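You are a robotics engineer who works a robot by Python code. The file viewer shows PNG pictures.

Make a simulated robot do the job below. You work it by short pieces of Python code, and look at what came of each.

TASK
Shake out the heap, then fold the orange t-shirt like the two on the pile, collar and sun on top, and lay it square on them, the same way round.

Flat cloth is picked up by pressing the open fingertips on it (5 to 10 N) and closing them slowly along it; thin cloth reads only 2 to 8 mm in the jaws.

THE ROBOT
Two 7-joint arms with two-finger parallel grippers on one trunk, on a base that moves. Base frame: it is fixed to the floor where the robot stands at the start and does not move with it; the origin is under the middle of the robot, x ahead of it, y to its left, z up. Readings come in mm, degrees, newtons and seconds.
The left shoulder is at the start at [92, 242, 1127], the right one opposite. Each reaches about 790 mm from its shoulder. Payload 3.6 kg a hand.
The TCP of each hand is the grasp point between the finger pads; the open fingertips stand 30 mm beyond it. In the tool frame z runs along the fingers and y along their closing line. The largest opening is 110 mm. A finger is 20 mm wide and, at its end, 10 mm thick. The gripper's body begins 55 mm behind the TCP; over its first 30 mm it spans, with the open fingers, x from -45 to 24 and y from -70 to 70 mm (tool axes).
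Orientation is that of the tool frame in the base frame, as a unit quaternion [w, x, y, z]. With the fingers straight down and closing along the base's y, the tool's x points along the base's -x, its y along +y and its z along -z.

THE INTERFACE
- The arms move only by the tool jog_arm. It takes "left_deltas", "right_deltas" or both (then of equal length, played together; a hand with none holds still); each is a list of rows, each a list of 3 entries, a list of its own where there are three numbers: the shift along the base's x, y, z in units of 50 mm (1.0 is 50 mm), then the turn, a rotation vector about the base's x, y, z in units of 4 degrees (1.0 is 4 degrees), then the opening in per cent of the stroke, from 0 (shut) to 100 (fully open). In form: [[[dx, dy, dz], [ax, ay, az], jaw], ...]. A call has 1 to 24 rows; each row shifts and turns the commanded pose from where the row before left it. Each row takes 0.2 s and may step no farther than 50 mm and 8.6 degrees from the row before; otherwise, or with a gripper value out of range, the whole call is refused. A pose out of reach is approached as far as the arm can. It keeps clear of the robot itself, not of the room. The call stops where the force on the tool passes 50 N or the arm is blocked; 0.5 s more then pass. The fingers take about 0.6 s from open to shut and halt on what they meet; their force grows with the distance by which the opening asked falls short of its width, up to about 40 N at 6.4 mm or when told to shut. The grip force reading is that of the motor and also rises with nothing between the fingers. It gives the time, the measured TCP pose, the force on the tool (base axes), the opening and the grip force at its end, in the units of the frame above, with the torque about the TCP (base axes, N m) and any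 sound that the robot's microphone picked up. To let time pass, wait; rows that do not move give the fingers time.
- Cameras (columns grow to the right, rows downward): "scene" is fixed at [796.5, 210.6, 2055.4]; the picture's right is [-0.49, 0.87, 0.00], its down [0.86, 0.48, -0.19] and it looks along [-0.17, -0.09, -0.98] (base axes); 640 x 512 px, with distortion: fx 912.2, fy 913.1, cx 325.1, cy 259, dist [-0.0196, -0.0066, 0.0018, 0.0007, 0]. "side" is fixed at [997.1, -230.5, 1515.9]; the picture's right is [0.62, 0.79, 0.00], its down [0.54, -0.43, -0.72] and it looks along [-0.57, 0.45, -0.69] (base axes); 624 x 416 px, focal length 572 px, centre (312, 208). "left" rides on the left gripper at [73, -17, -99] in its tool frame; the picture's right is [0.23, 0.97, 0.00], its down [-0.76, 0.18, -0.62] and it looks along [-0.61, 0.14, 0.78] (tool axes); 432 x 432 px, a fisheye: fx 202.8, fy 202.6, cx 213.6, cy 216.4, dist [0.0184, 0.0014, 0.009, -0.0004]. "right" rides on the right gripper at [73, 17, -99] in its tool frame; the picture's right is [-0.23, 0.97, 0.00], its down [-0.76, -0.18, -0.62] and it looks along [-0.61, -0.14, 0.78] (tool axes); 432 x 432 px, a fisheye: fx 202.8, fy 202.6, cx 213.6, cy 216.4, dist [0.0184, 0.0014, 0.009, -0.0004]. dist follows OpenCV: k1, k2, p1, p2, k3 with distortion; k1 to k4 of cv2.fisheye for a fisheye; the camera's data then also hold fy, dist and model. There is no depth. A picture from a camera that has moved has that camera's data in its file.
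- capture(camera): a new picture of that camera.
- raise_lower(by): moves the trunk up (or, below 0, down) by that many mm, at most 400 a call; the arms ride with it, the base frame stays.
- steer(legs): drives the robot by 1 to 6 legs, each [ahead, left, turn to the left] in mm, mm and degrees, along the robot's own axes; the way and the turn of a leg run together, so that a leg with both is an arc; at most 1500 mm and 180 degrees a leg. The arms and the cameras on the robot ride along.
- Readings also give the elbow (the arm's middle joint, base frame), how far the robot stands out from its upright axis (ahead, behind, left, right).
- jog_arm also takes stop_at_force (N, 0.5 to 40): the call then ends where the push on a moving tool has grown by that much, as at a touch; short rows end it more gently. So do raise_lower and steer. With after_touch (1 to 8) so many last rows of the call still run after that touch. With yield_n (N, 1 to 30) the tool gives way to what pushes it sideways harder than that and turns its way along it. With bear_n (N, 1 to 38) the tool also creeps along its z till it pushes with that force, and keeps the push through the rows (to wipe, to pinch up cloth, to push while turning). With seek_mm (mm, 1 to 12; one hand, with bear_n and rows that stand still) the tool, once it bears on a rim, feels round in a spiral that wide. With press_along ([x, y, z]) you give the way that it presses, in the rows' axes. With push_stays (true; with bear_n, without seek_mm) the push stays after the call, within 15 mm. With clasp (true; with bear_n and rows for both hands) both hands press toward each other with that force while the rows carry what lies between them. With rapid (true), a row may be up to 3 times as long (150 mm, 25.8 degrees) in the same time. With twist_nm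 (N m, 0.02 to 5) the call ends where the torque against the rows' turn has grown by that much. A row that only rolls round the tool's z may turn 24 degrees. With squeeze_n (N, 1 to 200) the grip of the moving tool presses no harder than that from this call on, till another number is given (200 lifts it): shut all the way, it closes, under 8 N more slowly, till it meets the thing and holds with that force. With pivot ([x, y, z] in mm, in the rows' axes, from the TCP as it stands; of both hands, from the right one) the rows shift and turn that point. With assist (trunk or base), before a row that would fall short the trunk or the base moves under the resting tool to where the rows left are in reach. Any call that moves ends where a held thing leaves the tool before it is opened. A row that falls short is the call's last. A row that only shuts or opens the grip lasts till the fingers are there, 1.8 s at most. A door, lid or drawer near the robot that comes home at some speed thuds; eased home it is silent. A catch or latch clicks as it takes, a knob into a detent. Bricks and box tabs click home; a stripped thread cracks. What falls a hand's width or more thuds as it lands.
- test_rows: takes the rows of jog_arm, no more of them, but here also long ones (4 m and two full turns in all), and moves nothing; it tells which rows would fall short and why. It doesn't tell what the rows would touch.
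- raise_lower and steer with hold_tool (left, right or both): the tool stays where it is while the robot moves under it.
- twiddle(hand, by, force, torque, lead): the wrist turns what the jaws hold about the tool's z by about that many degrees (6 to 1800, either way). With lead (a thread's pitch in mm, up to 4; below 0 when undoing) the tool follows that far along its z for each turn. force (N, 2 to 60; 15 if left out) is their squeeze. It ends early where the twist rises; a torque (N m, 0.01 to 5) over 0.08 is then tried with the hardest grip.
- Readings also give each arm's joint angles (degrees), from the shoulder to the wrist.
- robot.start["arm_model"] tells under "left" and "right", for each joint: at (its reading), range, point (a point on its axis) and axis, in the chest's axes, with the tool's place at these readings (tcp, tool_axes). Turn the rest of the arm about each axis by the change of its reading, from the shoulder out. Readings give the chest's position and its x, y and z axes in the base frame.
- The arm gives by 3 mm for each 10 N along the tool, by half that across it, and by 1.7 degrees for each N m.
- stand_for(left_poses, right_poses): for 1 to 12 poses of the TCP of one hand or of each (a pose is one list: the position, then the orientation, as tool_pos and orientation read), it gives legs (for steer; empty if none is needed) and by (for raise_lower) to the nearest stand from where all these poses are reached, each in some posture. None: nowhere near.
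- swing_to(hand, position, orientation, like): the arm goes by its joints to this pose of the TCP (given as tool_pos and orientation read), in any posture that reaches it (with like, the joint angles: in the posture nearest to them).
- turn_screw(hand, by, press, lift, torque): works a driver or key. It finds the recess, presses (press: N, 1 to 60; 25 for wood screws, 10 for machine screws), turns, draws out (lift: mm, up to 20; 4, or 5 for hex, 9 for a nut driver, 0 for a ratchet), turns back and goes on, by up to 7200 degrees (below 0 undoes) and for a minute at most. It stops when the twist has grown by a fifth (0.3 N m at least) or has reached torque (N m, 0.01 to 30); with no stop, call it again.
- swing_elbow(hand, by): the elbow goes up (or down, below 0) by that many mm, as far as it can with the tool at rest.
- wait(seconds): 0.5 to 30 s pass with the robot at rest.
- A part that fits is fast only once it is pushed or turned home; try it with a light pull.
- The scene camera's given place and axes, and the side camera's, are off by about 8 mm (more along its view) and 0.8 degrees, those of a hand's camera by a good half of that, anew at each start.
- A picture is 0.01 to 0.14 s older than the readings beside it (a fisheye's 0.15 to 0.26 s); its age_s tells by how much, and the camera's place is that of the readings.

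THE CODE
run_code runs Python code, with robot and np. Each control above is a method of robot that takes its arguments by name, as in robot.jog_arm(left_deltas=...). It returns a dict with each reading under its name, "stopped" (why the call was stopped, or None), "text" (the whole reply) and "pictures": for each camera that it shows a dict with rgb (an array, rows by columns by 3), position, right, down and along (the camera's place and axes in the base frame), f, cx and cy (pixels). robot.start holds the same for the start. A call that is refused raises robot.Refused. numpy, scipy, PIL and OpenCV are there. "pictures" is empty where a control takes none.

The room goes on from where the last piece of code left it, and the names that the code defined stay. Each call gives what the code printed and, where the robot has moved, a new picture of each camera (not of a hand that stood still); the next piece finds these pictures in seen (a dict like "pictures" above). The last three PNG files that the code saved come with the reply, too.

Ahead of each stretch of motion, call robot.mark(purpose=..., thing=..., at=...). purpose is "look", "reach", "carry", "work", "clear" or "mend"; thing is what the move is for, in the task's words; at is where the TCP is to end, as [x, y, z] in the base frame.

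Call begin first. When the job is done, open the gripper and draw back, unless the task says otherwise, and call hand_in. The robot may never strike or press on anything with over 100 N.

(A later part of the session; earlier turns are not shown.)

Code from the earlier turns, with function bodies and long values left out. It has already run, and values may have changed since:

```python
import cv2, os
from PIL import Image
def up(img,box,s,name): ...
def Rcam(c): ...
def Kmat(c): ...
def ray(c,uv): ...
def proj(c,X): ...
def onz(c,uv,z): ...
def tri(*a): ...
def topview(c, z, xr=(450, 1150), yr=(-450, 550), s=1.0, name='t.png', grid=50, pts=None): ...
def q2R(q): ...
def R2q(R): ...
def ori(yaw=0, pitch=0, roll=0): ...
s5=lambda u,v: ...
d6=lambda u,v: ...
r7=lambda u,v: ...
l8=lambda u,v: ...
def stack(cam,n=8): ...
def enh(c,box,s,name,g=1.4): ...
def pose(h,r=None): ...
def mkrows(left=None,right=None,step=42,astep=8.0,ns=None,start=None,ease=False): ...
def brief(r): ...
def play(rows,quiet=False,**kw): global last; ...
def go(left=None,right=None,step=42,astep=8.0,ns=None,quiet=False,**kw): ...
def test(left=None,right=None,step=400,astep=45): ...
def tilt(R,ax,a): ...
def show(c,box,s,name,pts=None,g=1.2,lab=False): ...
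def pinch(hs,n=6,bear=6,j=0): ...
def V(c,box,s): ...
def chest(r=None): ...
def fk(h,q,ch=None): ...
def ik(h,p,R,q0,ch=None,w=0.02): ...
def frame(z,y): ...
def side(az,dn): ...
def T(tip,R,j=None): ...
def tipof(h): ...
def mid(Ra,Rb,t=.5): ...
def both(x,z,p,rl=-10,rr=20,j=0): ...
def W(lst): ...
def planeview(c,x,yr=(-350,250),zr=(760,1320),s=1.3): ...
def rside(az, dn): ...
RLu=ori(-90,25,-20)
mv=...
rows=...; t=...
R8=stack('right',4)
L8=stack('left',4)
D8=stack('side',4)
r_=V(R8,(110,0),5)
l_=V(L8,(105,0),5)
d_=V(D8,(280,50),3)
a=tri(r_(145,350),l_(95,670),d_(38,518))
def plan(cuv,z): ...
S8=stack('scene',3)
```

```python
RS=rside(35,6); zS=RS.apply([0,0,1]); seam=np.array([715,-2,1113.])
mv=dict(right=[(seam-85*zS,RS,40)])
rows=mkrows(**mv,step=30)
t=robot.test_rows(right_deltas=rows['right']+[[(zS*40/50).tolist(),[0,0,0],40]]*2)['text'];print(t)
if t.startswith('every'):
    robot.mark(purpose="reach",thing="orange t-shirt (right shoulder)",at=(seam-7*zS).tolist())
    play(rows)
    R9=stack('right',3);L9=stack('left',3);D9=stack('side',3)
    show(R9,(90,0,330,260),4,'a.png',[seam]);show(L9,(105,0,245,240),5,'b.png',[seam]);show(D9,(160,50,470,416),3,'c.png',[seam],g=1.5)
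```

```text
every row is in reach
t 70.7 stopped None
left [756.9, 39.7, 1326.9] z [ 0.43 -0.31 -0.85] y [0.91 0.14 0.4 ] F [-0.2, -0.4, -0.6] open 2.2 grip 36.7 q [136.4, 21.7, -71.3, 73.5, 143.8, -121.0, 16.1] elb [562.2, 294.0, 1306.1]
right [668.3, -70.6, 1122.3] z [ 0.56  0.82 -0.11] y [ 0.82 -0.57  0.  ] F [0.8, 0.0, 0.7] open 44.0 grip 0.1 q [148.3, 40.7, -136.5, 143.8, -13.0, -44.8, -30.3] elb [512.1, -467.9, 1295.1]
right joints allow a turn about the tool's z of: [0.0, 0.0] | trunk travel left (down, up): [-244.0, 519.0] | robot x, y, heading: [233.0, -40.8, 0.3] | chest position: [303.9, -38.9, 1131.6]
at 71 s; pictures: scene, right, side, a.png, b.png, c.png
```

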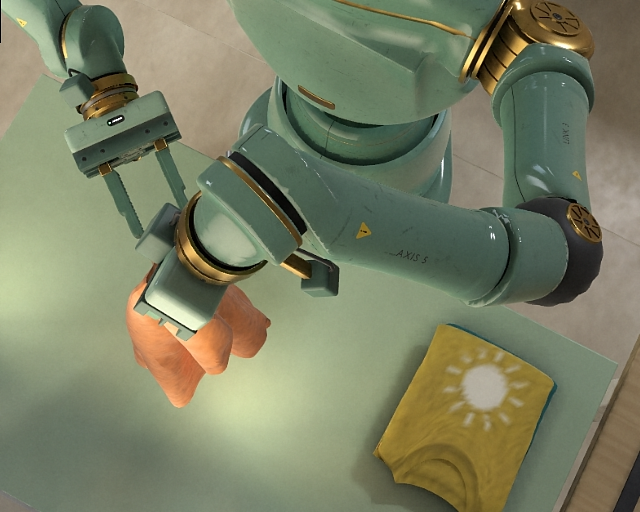

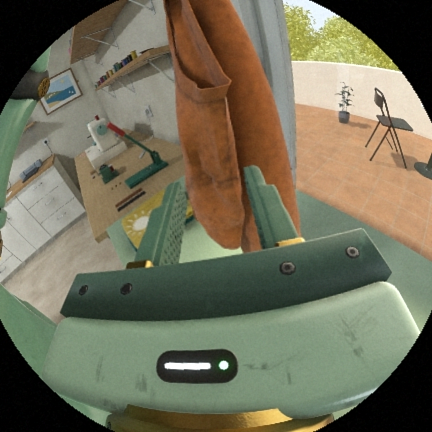

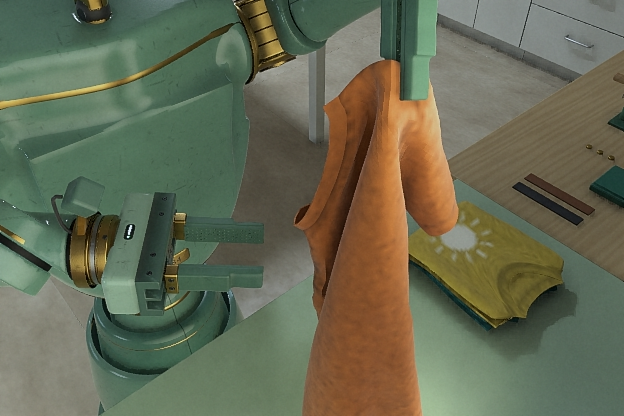

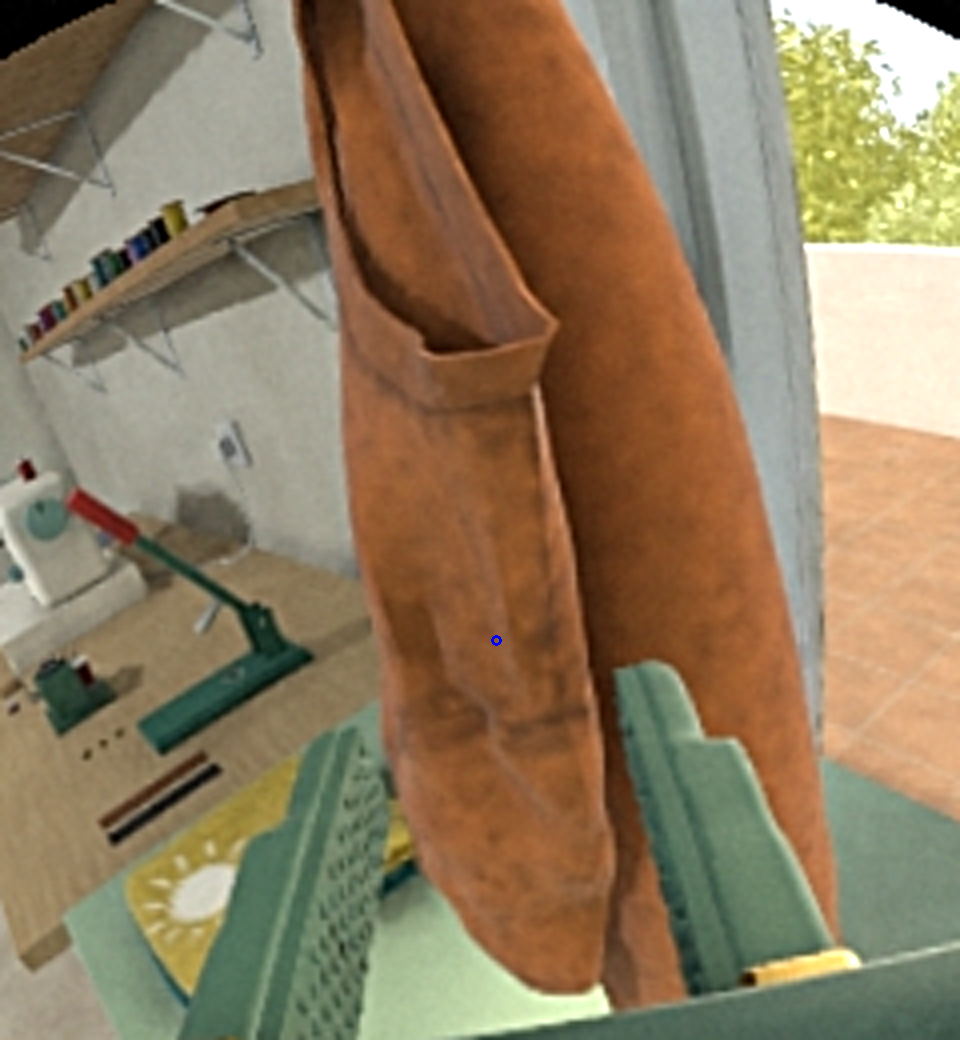

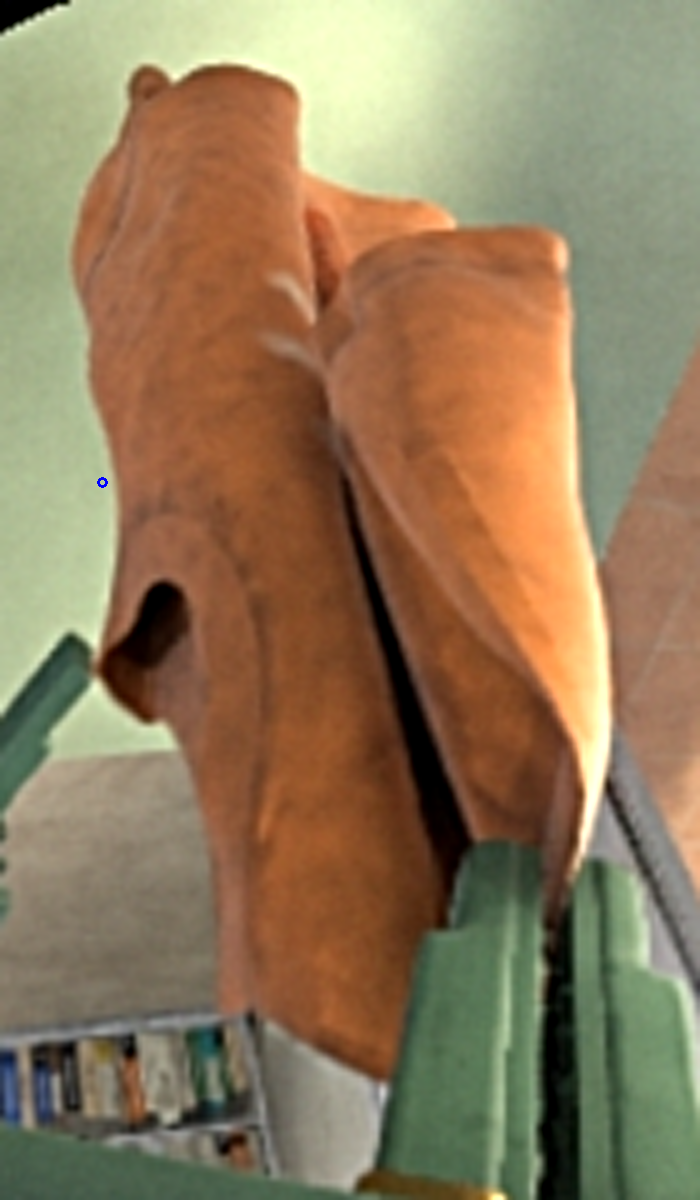

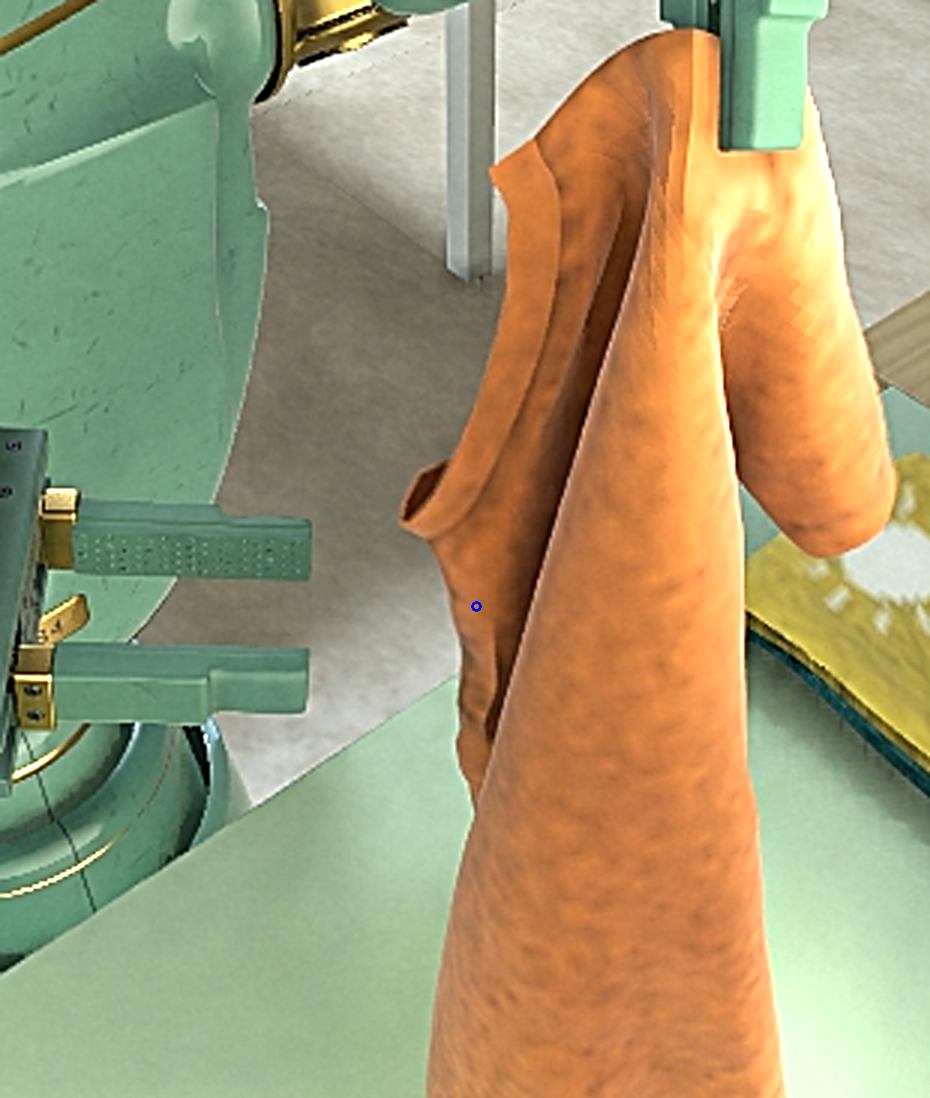

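```python
r9=V(R9,(90,0),4)
print('base',tri(r_(208,378),r9(535,392)))
print('shoulder',tri(r_(312,620),r9(555,718)))
print('tipcorner',tri(r_(145,350),r9(428,352)), tri(r_(195,330),r9(557,323)))
print('cuff',tri(r_(418,895),r9(590,990)))
print('front face of shoulder',tri(r_(265,625),r9(490,715)))
pR,RR=pose('right')
show(D9,(160,180,360,330),5,'c.png',[pR+RR.apply([0,27,30]),pR+RR.apply([0,-27,30])],g=1.5)
```

```text
base (array([ 720.1,  -31. , 1172.9]), [1.1, 1.1])
shoulder (array([ 720.4,  -10.9, 1089.7]), [0.4, 0.4])
tipcorner (array([ 707.6,  -19.2, 1184.4]), [1.2, 1.2]) (array([ 721.8,  -39.3, 1186. ]), [0.7, 0.7])
cuff (array([7.179e+02, 8.000e-01, 9.636e+02]), [0.6, 0.6])
front face of shoulder (array([ 707.2,   -1.9, 1092.1]), [2.5, 2.5])
at 71 s; pictures: c.png
```

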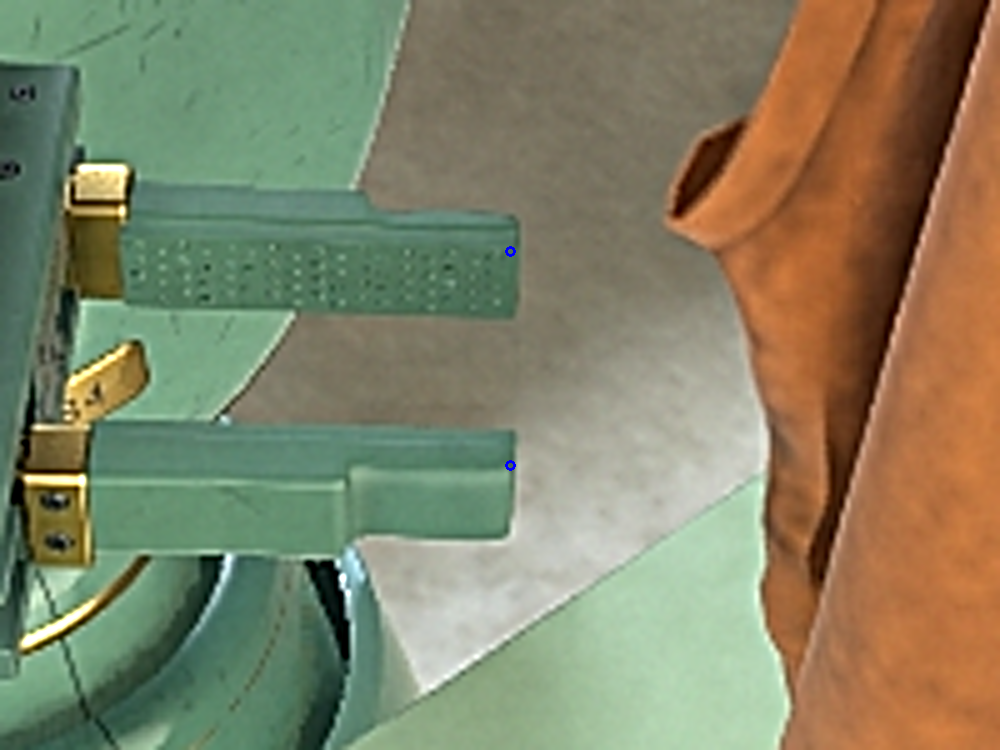

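```python
RS=rside(10,4); zS=RS.apply([0,0,1]); seam=np.array([714,-17,1116.]); g=seam-5*zS
mv=dict(right=[(g-55*zS,RS,33),(g,None,33),(None,None,0),(None,None,0)])
rows=mkrows(**mv,step=25,ns=[0,3,3,1])
t=robot.test_rows(right_deltas=rows['right'])['text'];print(t)
if t.startswith('every'):
    robot.mark(purpose="reach",thing="orange t-shirt (right shoulder)",at=g.tolist())
    play(rows)
```

```text
every row is in reach
t 75.4 stopped None
left [757.2, 40.2, 1326.7] z [ 0.43 -0.31 -0.85] y [0.91 0.14 0.4 ] F [-0.2, -0.1, -0.6] open 2.2 grip 36.9 q [136.3, 21.7, -71.3, 73.6, 143.8, -120.9, 16.1] elb [562.0, 294.0, 1307.1]
right [711.0, -21.2, 1115.9] z [ 0.18  0.98 -0.07] y [ 0.98 -0.18 -0.  ] F [0.6, -0.2, 0.6] open 1.9 grip 40.6 q [92.2, 43.8, -78.7, 117.9, -67.8, 14.6, -33.1] elb [568.0, -474.0, 1094.2]
right joints allow a turn about the tool's z of: [340.0, -140.0] | trunk travel left (down, up): [-244.0, 519.0] | robot x, y, heading: [233.0, -40.8, 0.3] | chest position: [304.1, -38.5, 1131.8]
at 75 s; pictures: scene, right, side
```

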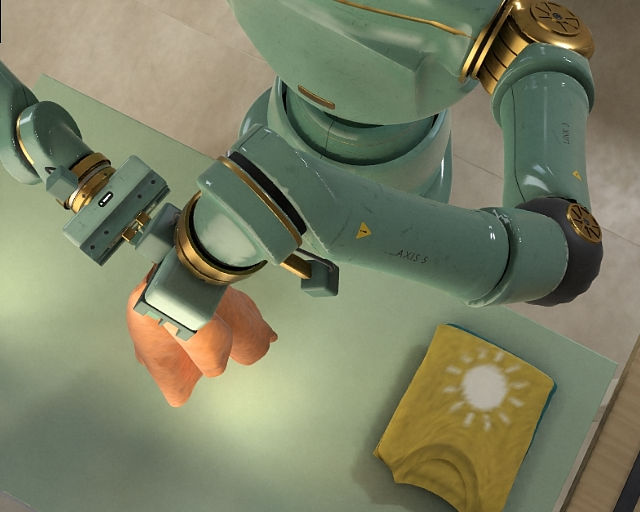

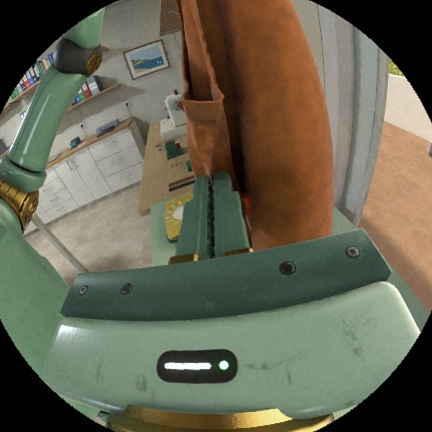

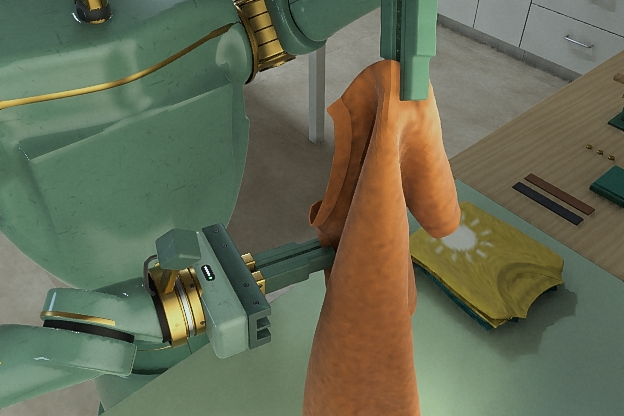

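```python
RLh=ori(-90,40,-8);RRh=ori(-90,40,10)
mv=dict(left=[T((800,55,1295),mid(pose('left')[1],RLh),0),T((830,65,1270),RLh,0)],right=[T((765,-90,1190),mid(pose('right')[1],RRh),0),T((830,-145,1270),RRh,0)])
rows=mkrows(**mv,astep=7)
t=robot.test_rows(**{k+'_deltas':v for k,v in rows.items()})['text'];print(t)
if t.startswith('every'):
    robot.mark(purpose="work",thing="orange t-shirt (spread and shake out)",at=[810,80,1293])
    play(rows)
    r=go(left=[T((830,85,1270),RLh,0)],right=[T((830,-165,1270),RRh,0)],step=4,stop_at_force=1.2)
    print(tipof('left'),tipof('right'))
```

```text
every row is in reach
t 78.7 stopped None
left [810.9, 68.6, 1292.4] z [ 0.64 -0.11 -0.76] y [0.77 0.09 0.64] F [-0.2, 0.1, -0.4] open 2.2 grip 37.1 q [130.7, 23.7, -72.6, 81.5, 121.1, -117.7, 10.2] elb [576.2, 305.2, 1279.9]
right [811.0, -149.9, 1292.5] z [ 0.64  0.14 -0.75] y [ 0.77 -0.11  0.63] F [-0.3, 0.5, -0.3] open 1.9 grip 39.7 q [153.9, 25.8, -108.6, 83.1, -97.9, 85.7, -55.0] elb [511.9, -390.1, 1354.2]
left joints allow a turn about the tool's z of: [200.0, -190.0] | right joints allow a turn about the tool's z of: [230.0, -110.0] | trunk travel left (down, up): [-244.0, 519.0] | robot x, y, heading: [233.0, -40.7, 0.3] | chest position: [304.1, -38.4, 1131.8]
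t 80.5 stopped stopped in row 5 (left hand): the force on the tool changed by as much as was asked; the commanded pose now lies on the row's line, as far along as the tool got
left [810.4, 85.8, 1293.3] z [ 0.64 -0.11 -0.76] y [0.77 0.09 0.63] F [-0.3, -1.0, -0.4] open 2.2 grip 36.7 q [130.5, 26.2, -72.2, 82.6, 121.7, -118.1, 9.1] elb [572.0, 317.1, 1277.0]
right [810.8, -167.8, 1292.2] z [ 0.64  0.14 -0.75] y [ 0.77 -0.11  0.63] F [0.0, 1.0, 0.1] open 1.9 grip 40.2 q [154.1, 28.5, -108.9, 84.4, -98.0, 85.6, -56.4] elb [507.1, -404.0, 1350.0]
left joints allow a turn about the tool's z of: [200.0, -190.0] | right joints allow a turn about the tool's z of: [230.0, -110.0] | trunk travel left (down, up): [-245.0, 518.0] | robot x, y, heading: [233.0, -40.8, 0.3] | chest position: [304.0, -38.5, 1131.8] | stopped in row 5 (left hand): the force on the tool changed by as much as was asked; the commanded pose now lies on the row's line, as far along as the tool got
[ 829.63283019   82.51122072 1270.51223631] [ 830.08212548 -163.64396222 1269.5963059 ]
at 81 s; pictures: scene, right, left, side
```

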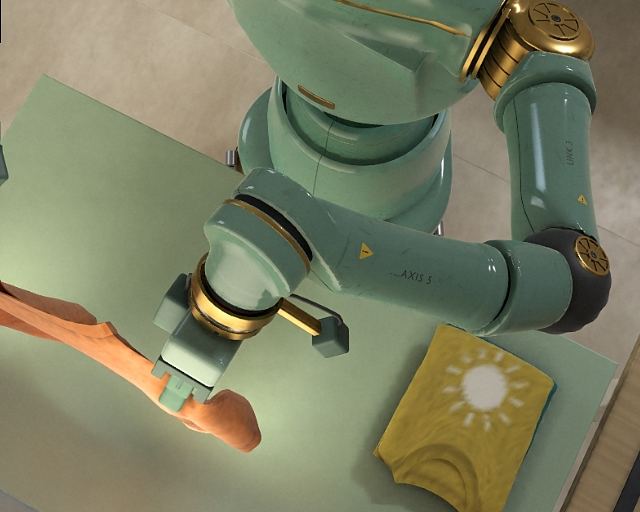

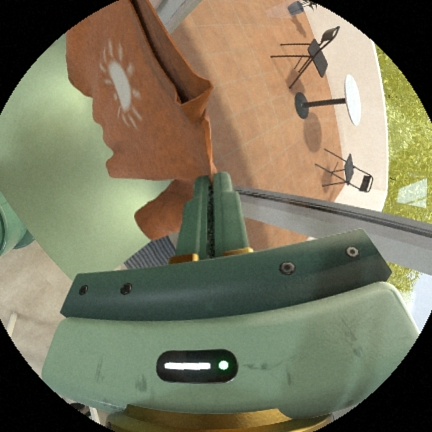

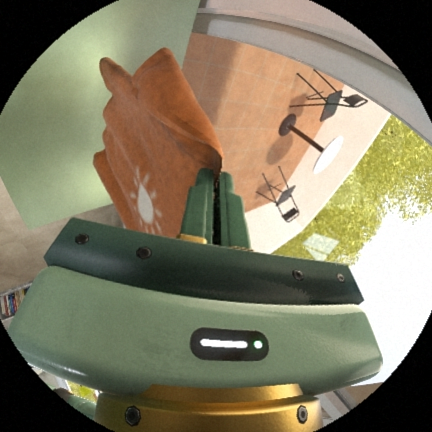

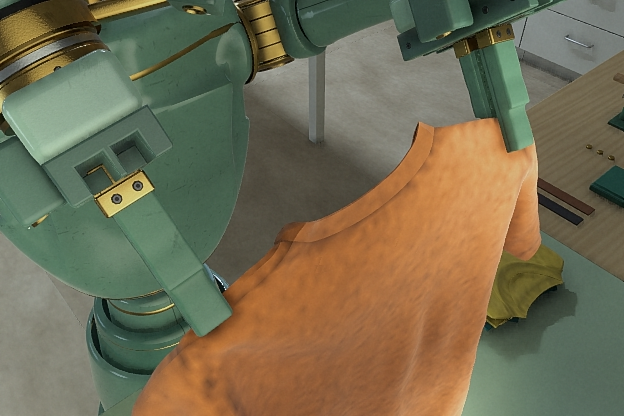

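```python
yl,yr=78,-162
def both(x,z,p,j=0): return T((x,yl,z),ori(-90,p,-8),j),T((x,yr,z),ori(-90,p,10),j)
m1=W([(920,1258,52),(985,1245,58),(1010,1236,60),(1010,1225,60),(1003,1200,60)])
m2=W([(950,1152,55),(810,1018,45),(690,900,30),(625,838,14),(592,816,8)])
mv={k:m1[k]+m2[k] for k in m1}
rows=mkrows(**mv,step=36);print(len(rows['left']))
t=robot.test_rows(**{k+'_deltas':v for k,v in mkrows(**mv,step=90,astep=20).items()})['text'];print(t)
if t.startswith('every'):
    robot.mark(purpose="work",thing="orange t-shirt (lay flat, face down)",at=[588,82,845])
    go(**m1,step=30,quiet=True)
    go(**m2,step=32)
```

```text
26
every row is in reach
t 88.8 stopped None
left [586.7, 81.8, 845.8] z [ 0.14 -0.14 -0.98] y [0.99 0.02 0.14] F [0.0, -0.7, 0.3] open 2.2 grip 37.0 q [83.2, 43.3, -93.5, 137.4, 90.2, -98.2, 35.6] elb [553.9, 396.9, 1047.9]
right [586.7, -167.0, 845.4] z [ 0.15  0.17 -0.97] y [ 0.99 -0.02  0.15] F [0.1, 0.5, 0.2] open 1.9 grip 40.4 q [114.9, 37.8, -128.0, 139.0, -136.6, 65.1, 1.4] elb [582.9, -452.1, 1169.9]
left joints allow a turn about the tool's z of: [200.0, -130.0] | right joints allow a turn about the tool's z of: [210.0, -190.0] | trunk travel left (down, up): [-245.0, 518.0] | robot x, y, heading: [233.0, -40.8, 0.3] | chest position: [303.9, -38.6, 1131.5]
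at 89 s; pictures: scene, right, left, side
```

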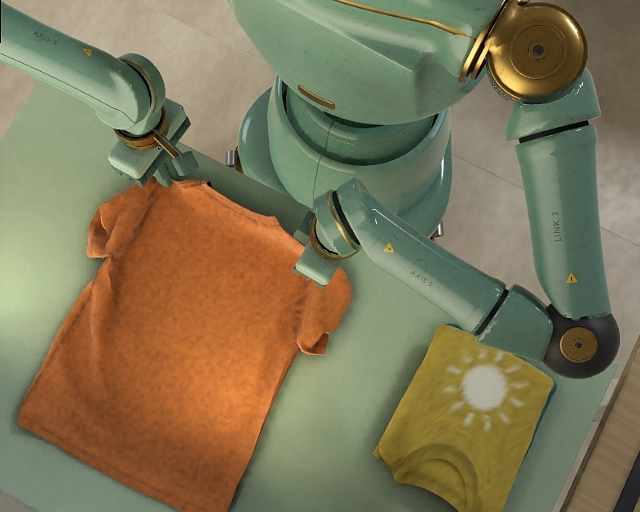

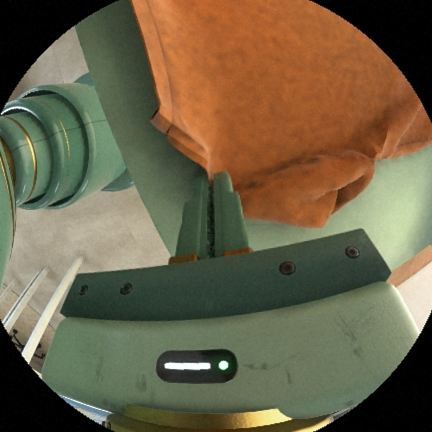

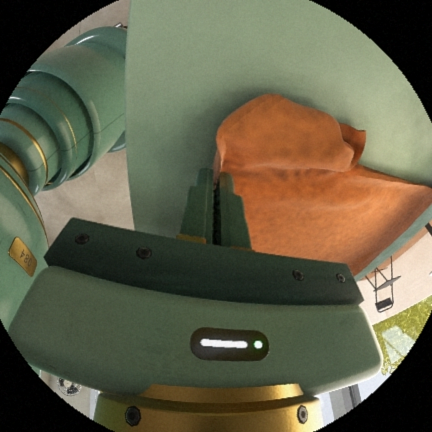

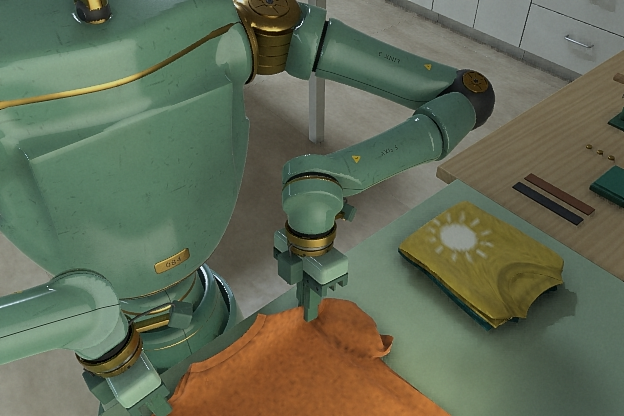

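```python
S10=stack('scene',4)
topview(S10,798,xr=(500,1080),yr=(-350,250),s=1.9,name='a.png')
```

```text
at 90 s; pictures: a.png
```

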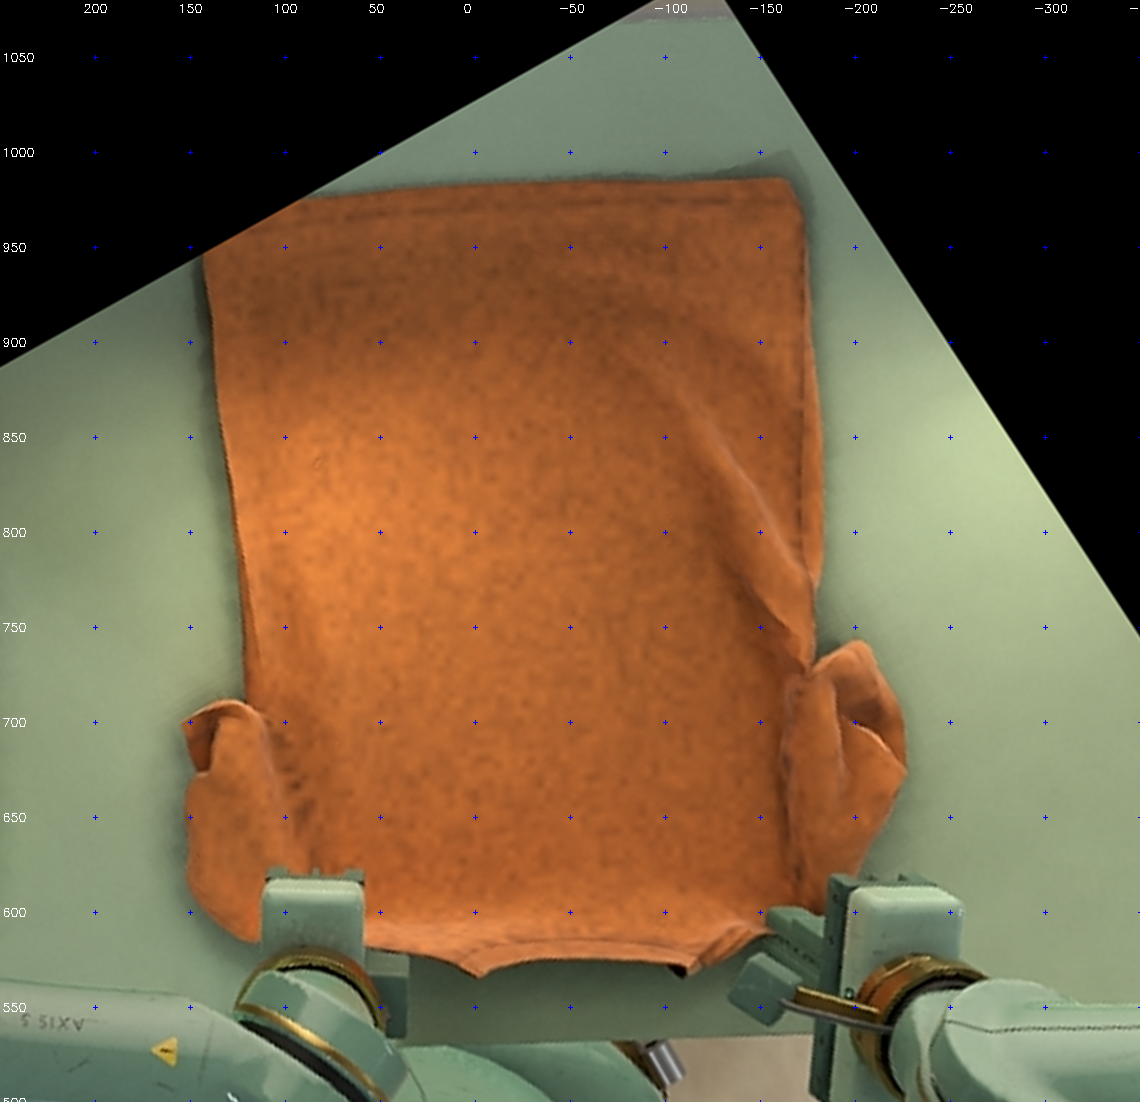

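```python
robot.mark(purpose="clear",thing="orange t-shirt",at=[600,190,930])
RLa=ori(-90,8,-8);RRa=ori(-90,8,10)
mv=dict(left=[T((586,76,806),RLa,0),T((574,76,806),RLa,46),T((574,76,806),RLa,50),T((572,85,860),ori(-90,4,-6),50),T((600,190,900),ori(-90,0,0),50)],
        right=[T((586,-160,806),RRa,0),T((574,-160,806),RRa,46),T((574,-160,806),RRa,50),T((572,-170,860),ori(-90,4,6),50),T((600,-260,900),ori(-90,0,0),50)])
rows=mkrows(**mv,step=35,ns=[1,3,1,2,0])
t=robot.test_rows(**{k+'_deltas':v for k,v in rows.items()})['text'];print(t)
if t.startswith('every'):
    play(rows)
    S11=stack('scene',4);topview(S11,798,xr=(500,1080),yr=(-350,250),s=1.9,name='a.png')
```

```text
every row is in reach
t 93.0 stopped None
left [600.2, 190.0, 929.9] z [-0.  0. -1.] y [ 1.    0.01 -0.  ] F [-0.3, -0.3, -0.1] open 55.1 grip 0.0 q [100.0, 60.4, -90.0, 136.1, 123.6, -109.0, 20.7] elb [498.9, 461.1, 1123.0]
right [600.2, -259.9, 930.4] z [-0. -0. -1.] y [ 1. -0. -0.] F [0.0, 0.0, 0.0] open 54.8 grip 0.0 q [131.9, 53.9, -126.0, 136.6, -109.3, 83.4, -37.2] elb [508.9, -516.9, 1215.9]
left joints allow a turn about the tool's z of: [220.0, -160.0] | right joints allow a turn about the tool's z of: [220.0, -140.0] | trunk travel left (down, up): [-245.0, 518.0] | robot x, y, heading: [233.0, -40.8, 0.3] | chest position: [303.8, -38.5, 1132.1]
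at 93 s; pictures: scene, right, left, side, a.png
```

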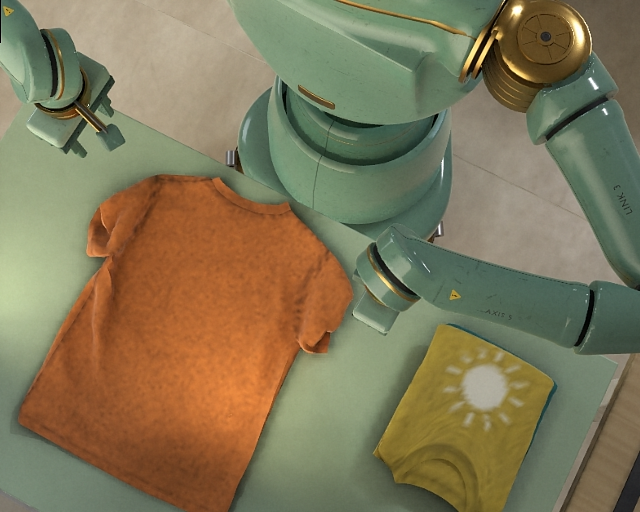

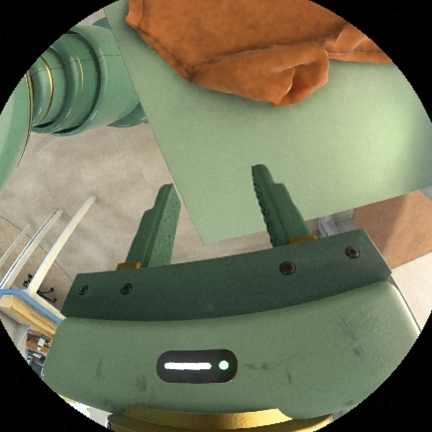

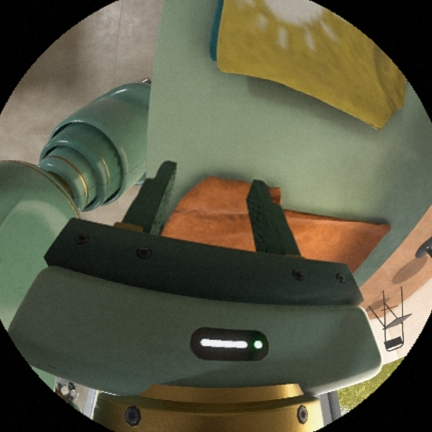

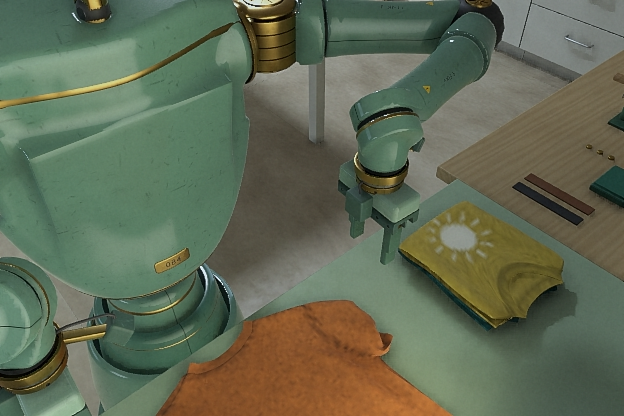

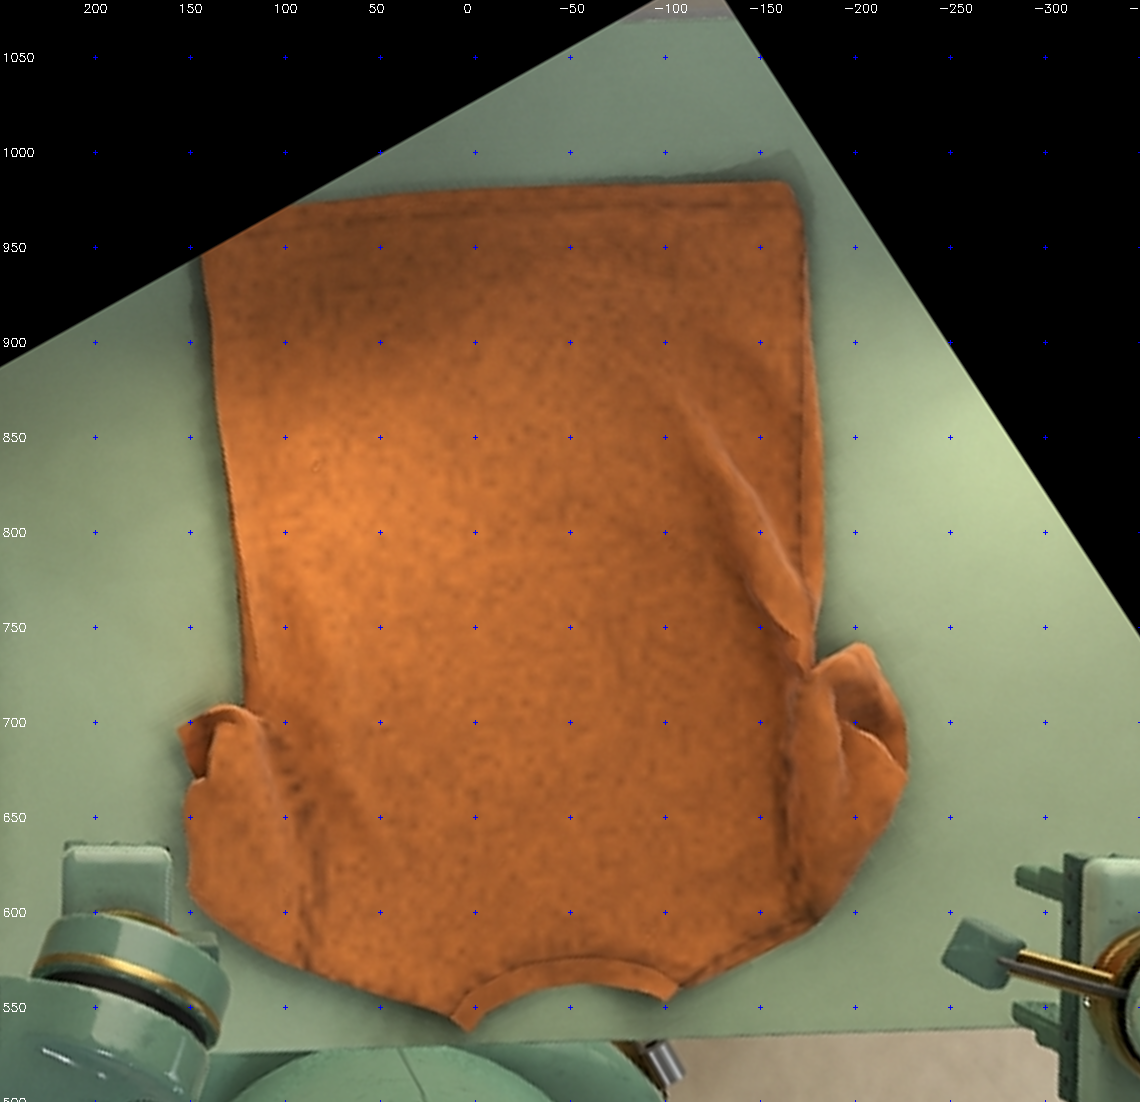

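```python
R11=stack('right',4);L11=stack('left',4);D11=stack('side',4)
a=topview(S11,803,xr=(550,780),yr=(50,200),s=4.5,name=None);b=topview(S11,803,xr=(550,780),yr=(-270,-120),s=4.5,name=None)
Image.fromarray(np.hstack([a,b])).save('a.png')
show(R11,(170,20,380,130),6,'b.png')
a=cv2.resize(D11['rgb'][285:385,295:415],None,fx=7,fy=7,interpolation=cv2.INTER_CUBIC);b=cv2.resize(L11['rgb'][150:250,160:310],None,fx=7,fy=7,interpolation=cv2.INTER_CUBIC)
Image.fromarray(np.clip(np.hstack([a,b])*1.4,0,255).astype(np.uint8)).save('c.png')
```

```text
at 93 s; pictures: a.png, b.png, c.png
```

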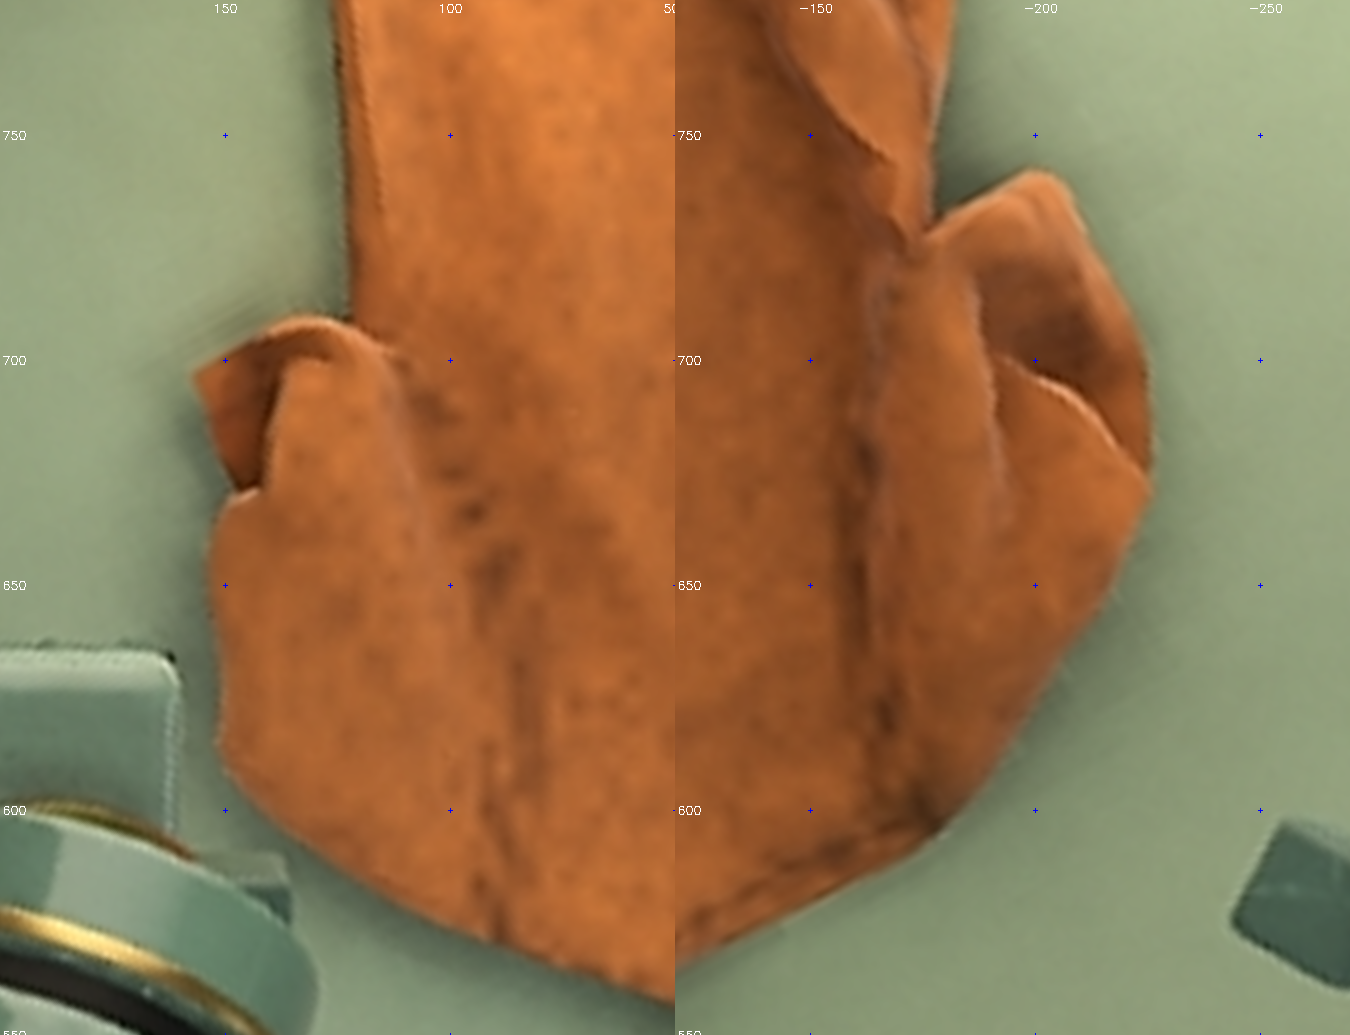

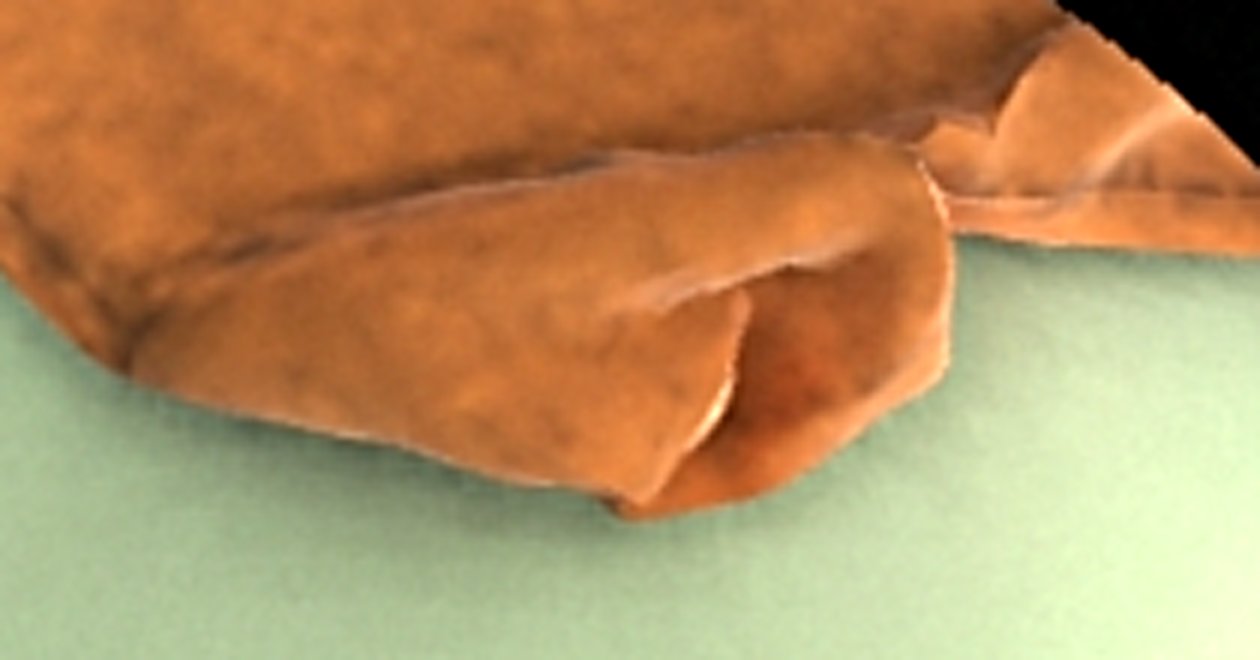

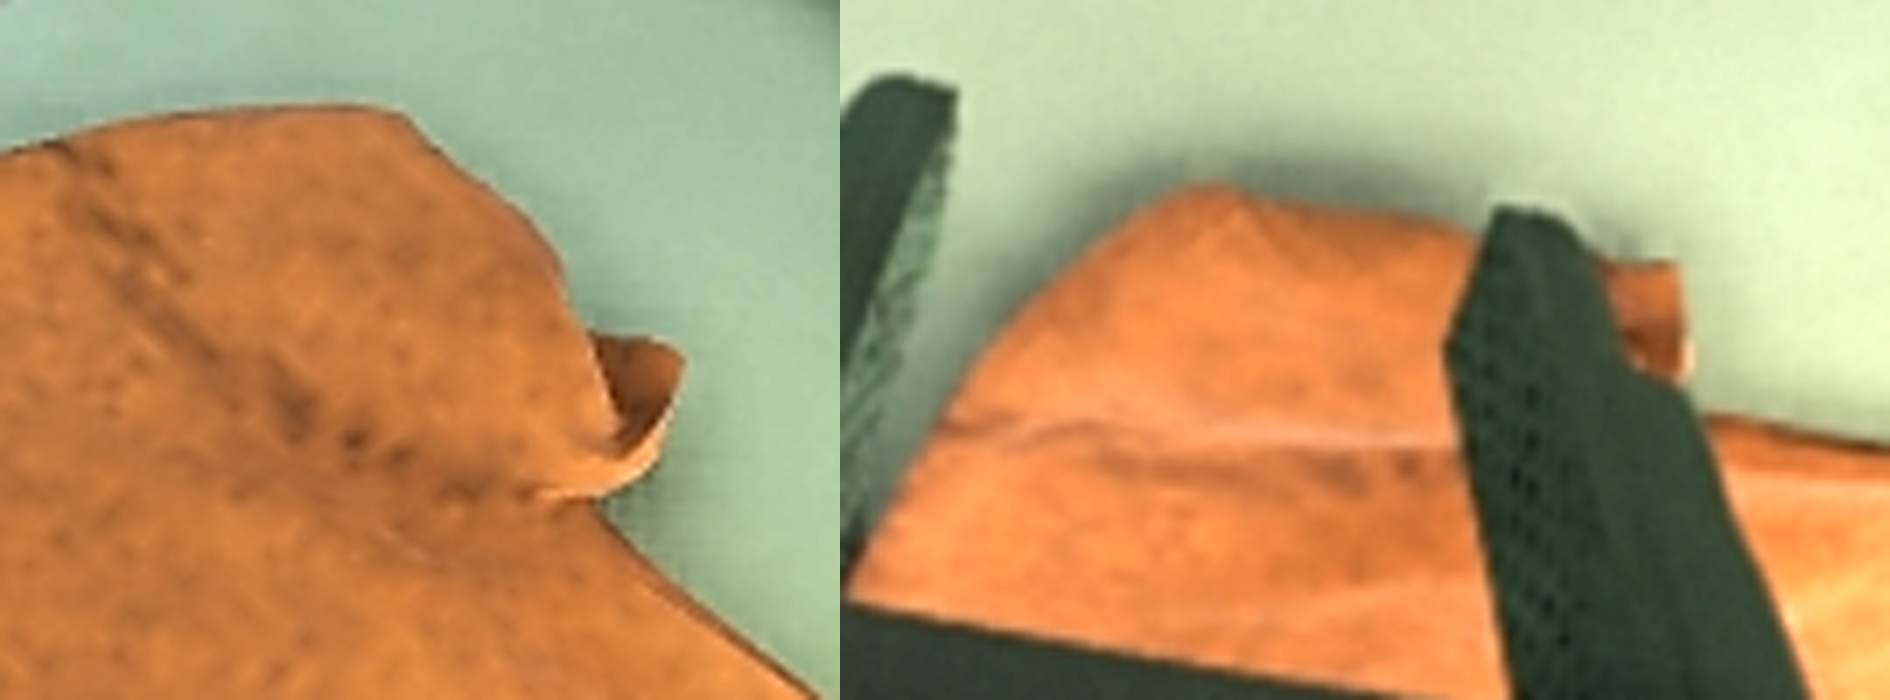

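```python
def sc(x,y,c=S11,z=803): return (c,tuple(proj(c,[[x,y,z]])[0]))
d_=V(D11,(295,285),7);l_=V(L11,(160,150),7);r_=V(R11,(170,20),6)
print('L corner',tri(sc(697,157),d_(685,355),l_(835,262)),tri(sc(697,157),d_(685,355)),tri(sc(697,157),l_(835,262)))
print('L cuff in',tri(sc(672,148),d_(595,335)))
print('L fold corner',tri(sc(610,151),d_(405,115),l_(385,185)))
print('L armpit',tri(sc(708,121),d_(600,500)))
print('L shoulder',tri(sc(571,89),d_(60,145),l_(90,430)))
print('R lower corner',tri(sc(741,-202),r_(945,368)))
print('R top corner',tri(sc(671,-226),r_(650,500)),tri(sc(671,-226),r_(622,518)))
print('R shoulder',tri(sc(595,-178),r_(128,372)))
print('R armpit',tri(sc(730,-177),r_(950,232)))
print('R pleat',tri(sc(701,-192),r_(748,292)))
print('R collar',tri(sc(553,-100),(R11,(127,22))))
a=topview(R11,803,xr=(550,780),yr=(-270,-120),s=4.5,name=None);b=topview(D11,803,xr=(550,780),yr=(50,200),s=4.5,name=None)
Image.fromarray(np.hstack([b,a])).save('a.png')
```

```text
L corner (array([695.2, 157.2, 803. ]), [1.8, 1.7, 0.7]) (array([695.8, 156.3, 805.7]), [1.5, 1.5]) (array([696.6, 156.7, 799.8]), [0.2, 0.2])
L cuff in (array([672.9, 148.6, 795.6]), [2.0, 2.0])
L fold corner (array([609.8, 151.6, 802.5]), [0.7, 0.4, 0.4])
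L armpit (array([707.4, 120.6, 801. ]), [0.5, 0.5])
L shoulder (array([568.2,  87.6, 802.4]), [2.9, 1.0, 3.7])
R lower corner (array([ 741.2, -203.6,  801.2]), [1.0, 1.0])
R top corner (array([ 673.2, -220.7,  821.4]), [1.2, 1.2]) (array([ 671.7, -225.9,  806.4]), [1.2, 1.2])
R shoulder (array([ 591.4, -183.9,  784. ]), [0.5, 0.5])
R armpit (array([ 732.7, -175.7,  819.3]), [4.1, 4.1])
R pleat (array([ 700.8, -189.1,  809.3]), [1.0, 1.0])
R collar (array([551.5, -99.3, 808. ]), [2.4, 2.4])
at 93 s; pictures: a.png
```

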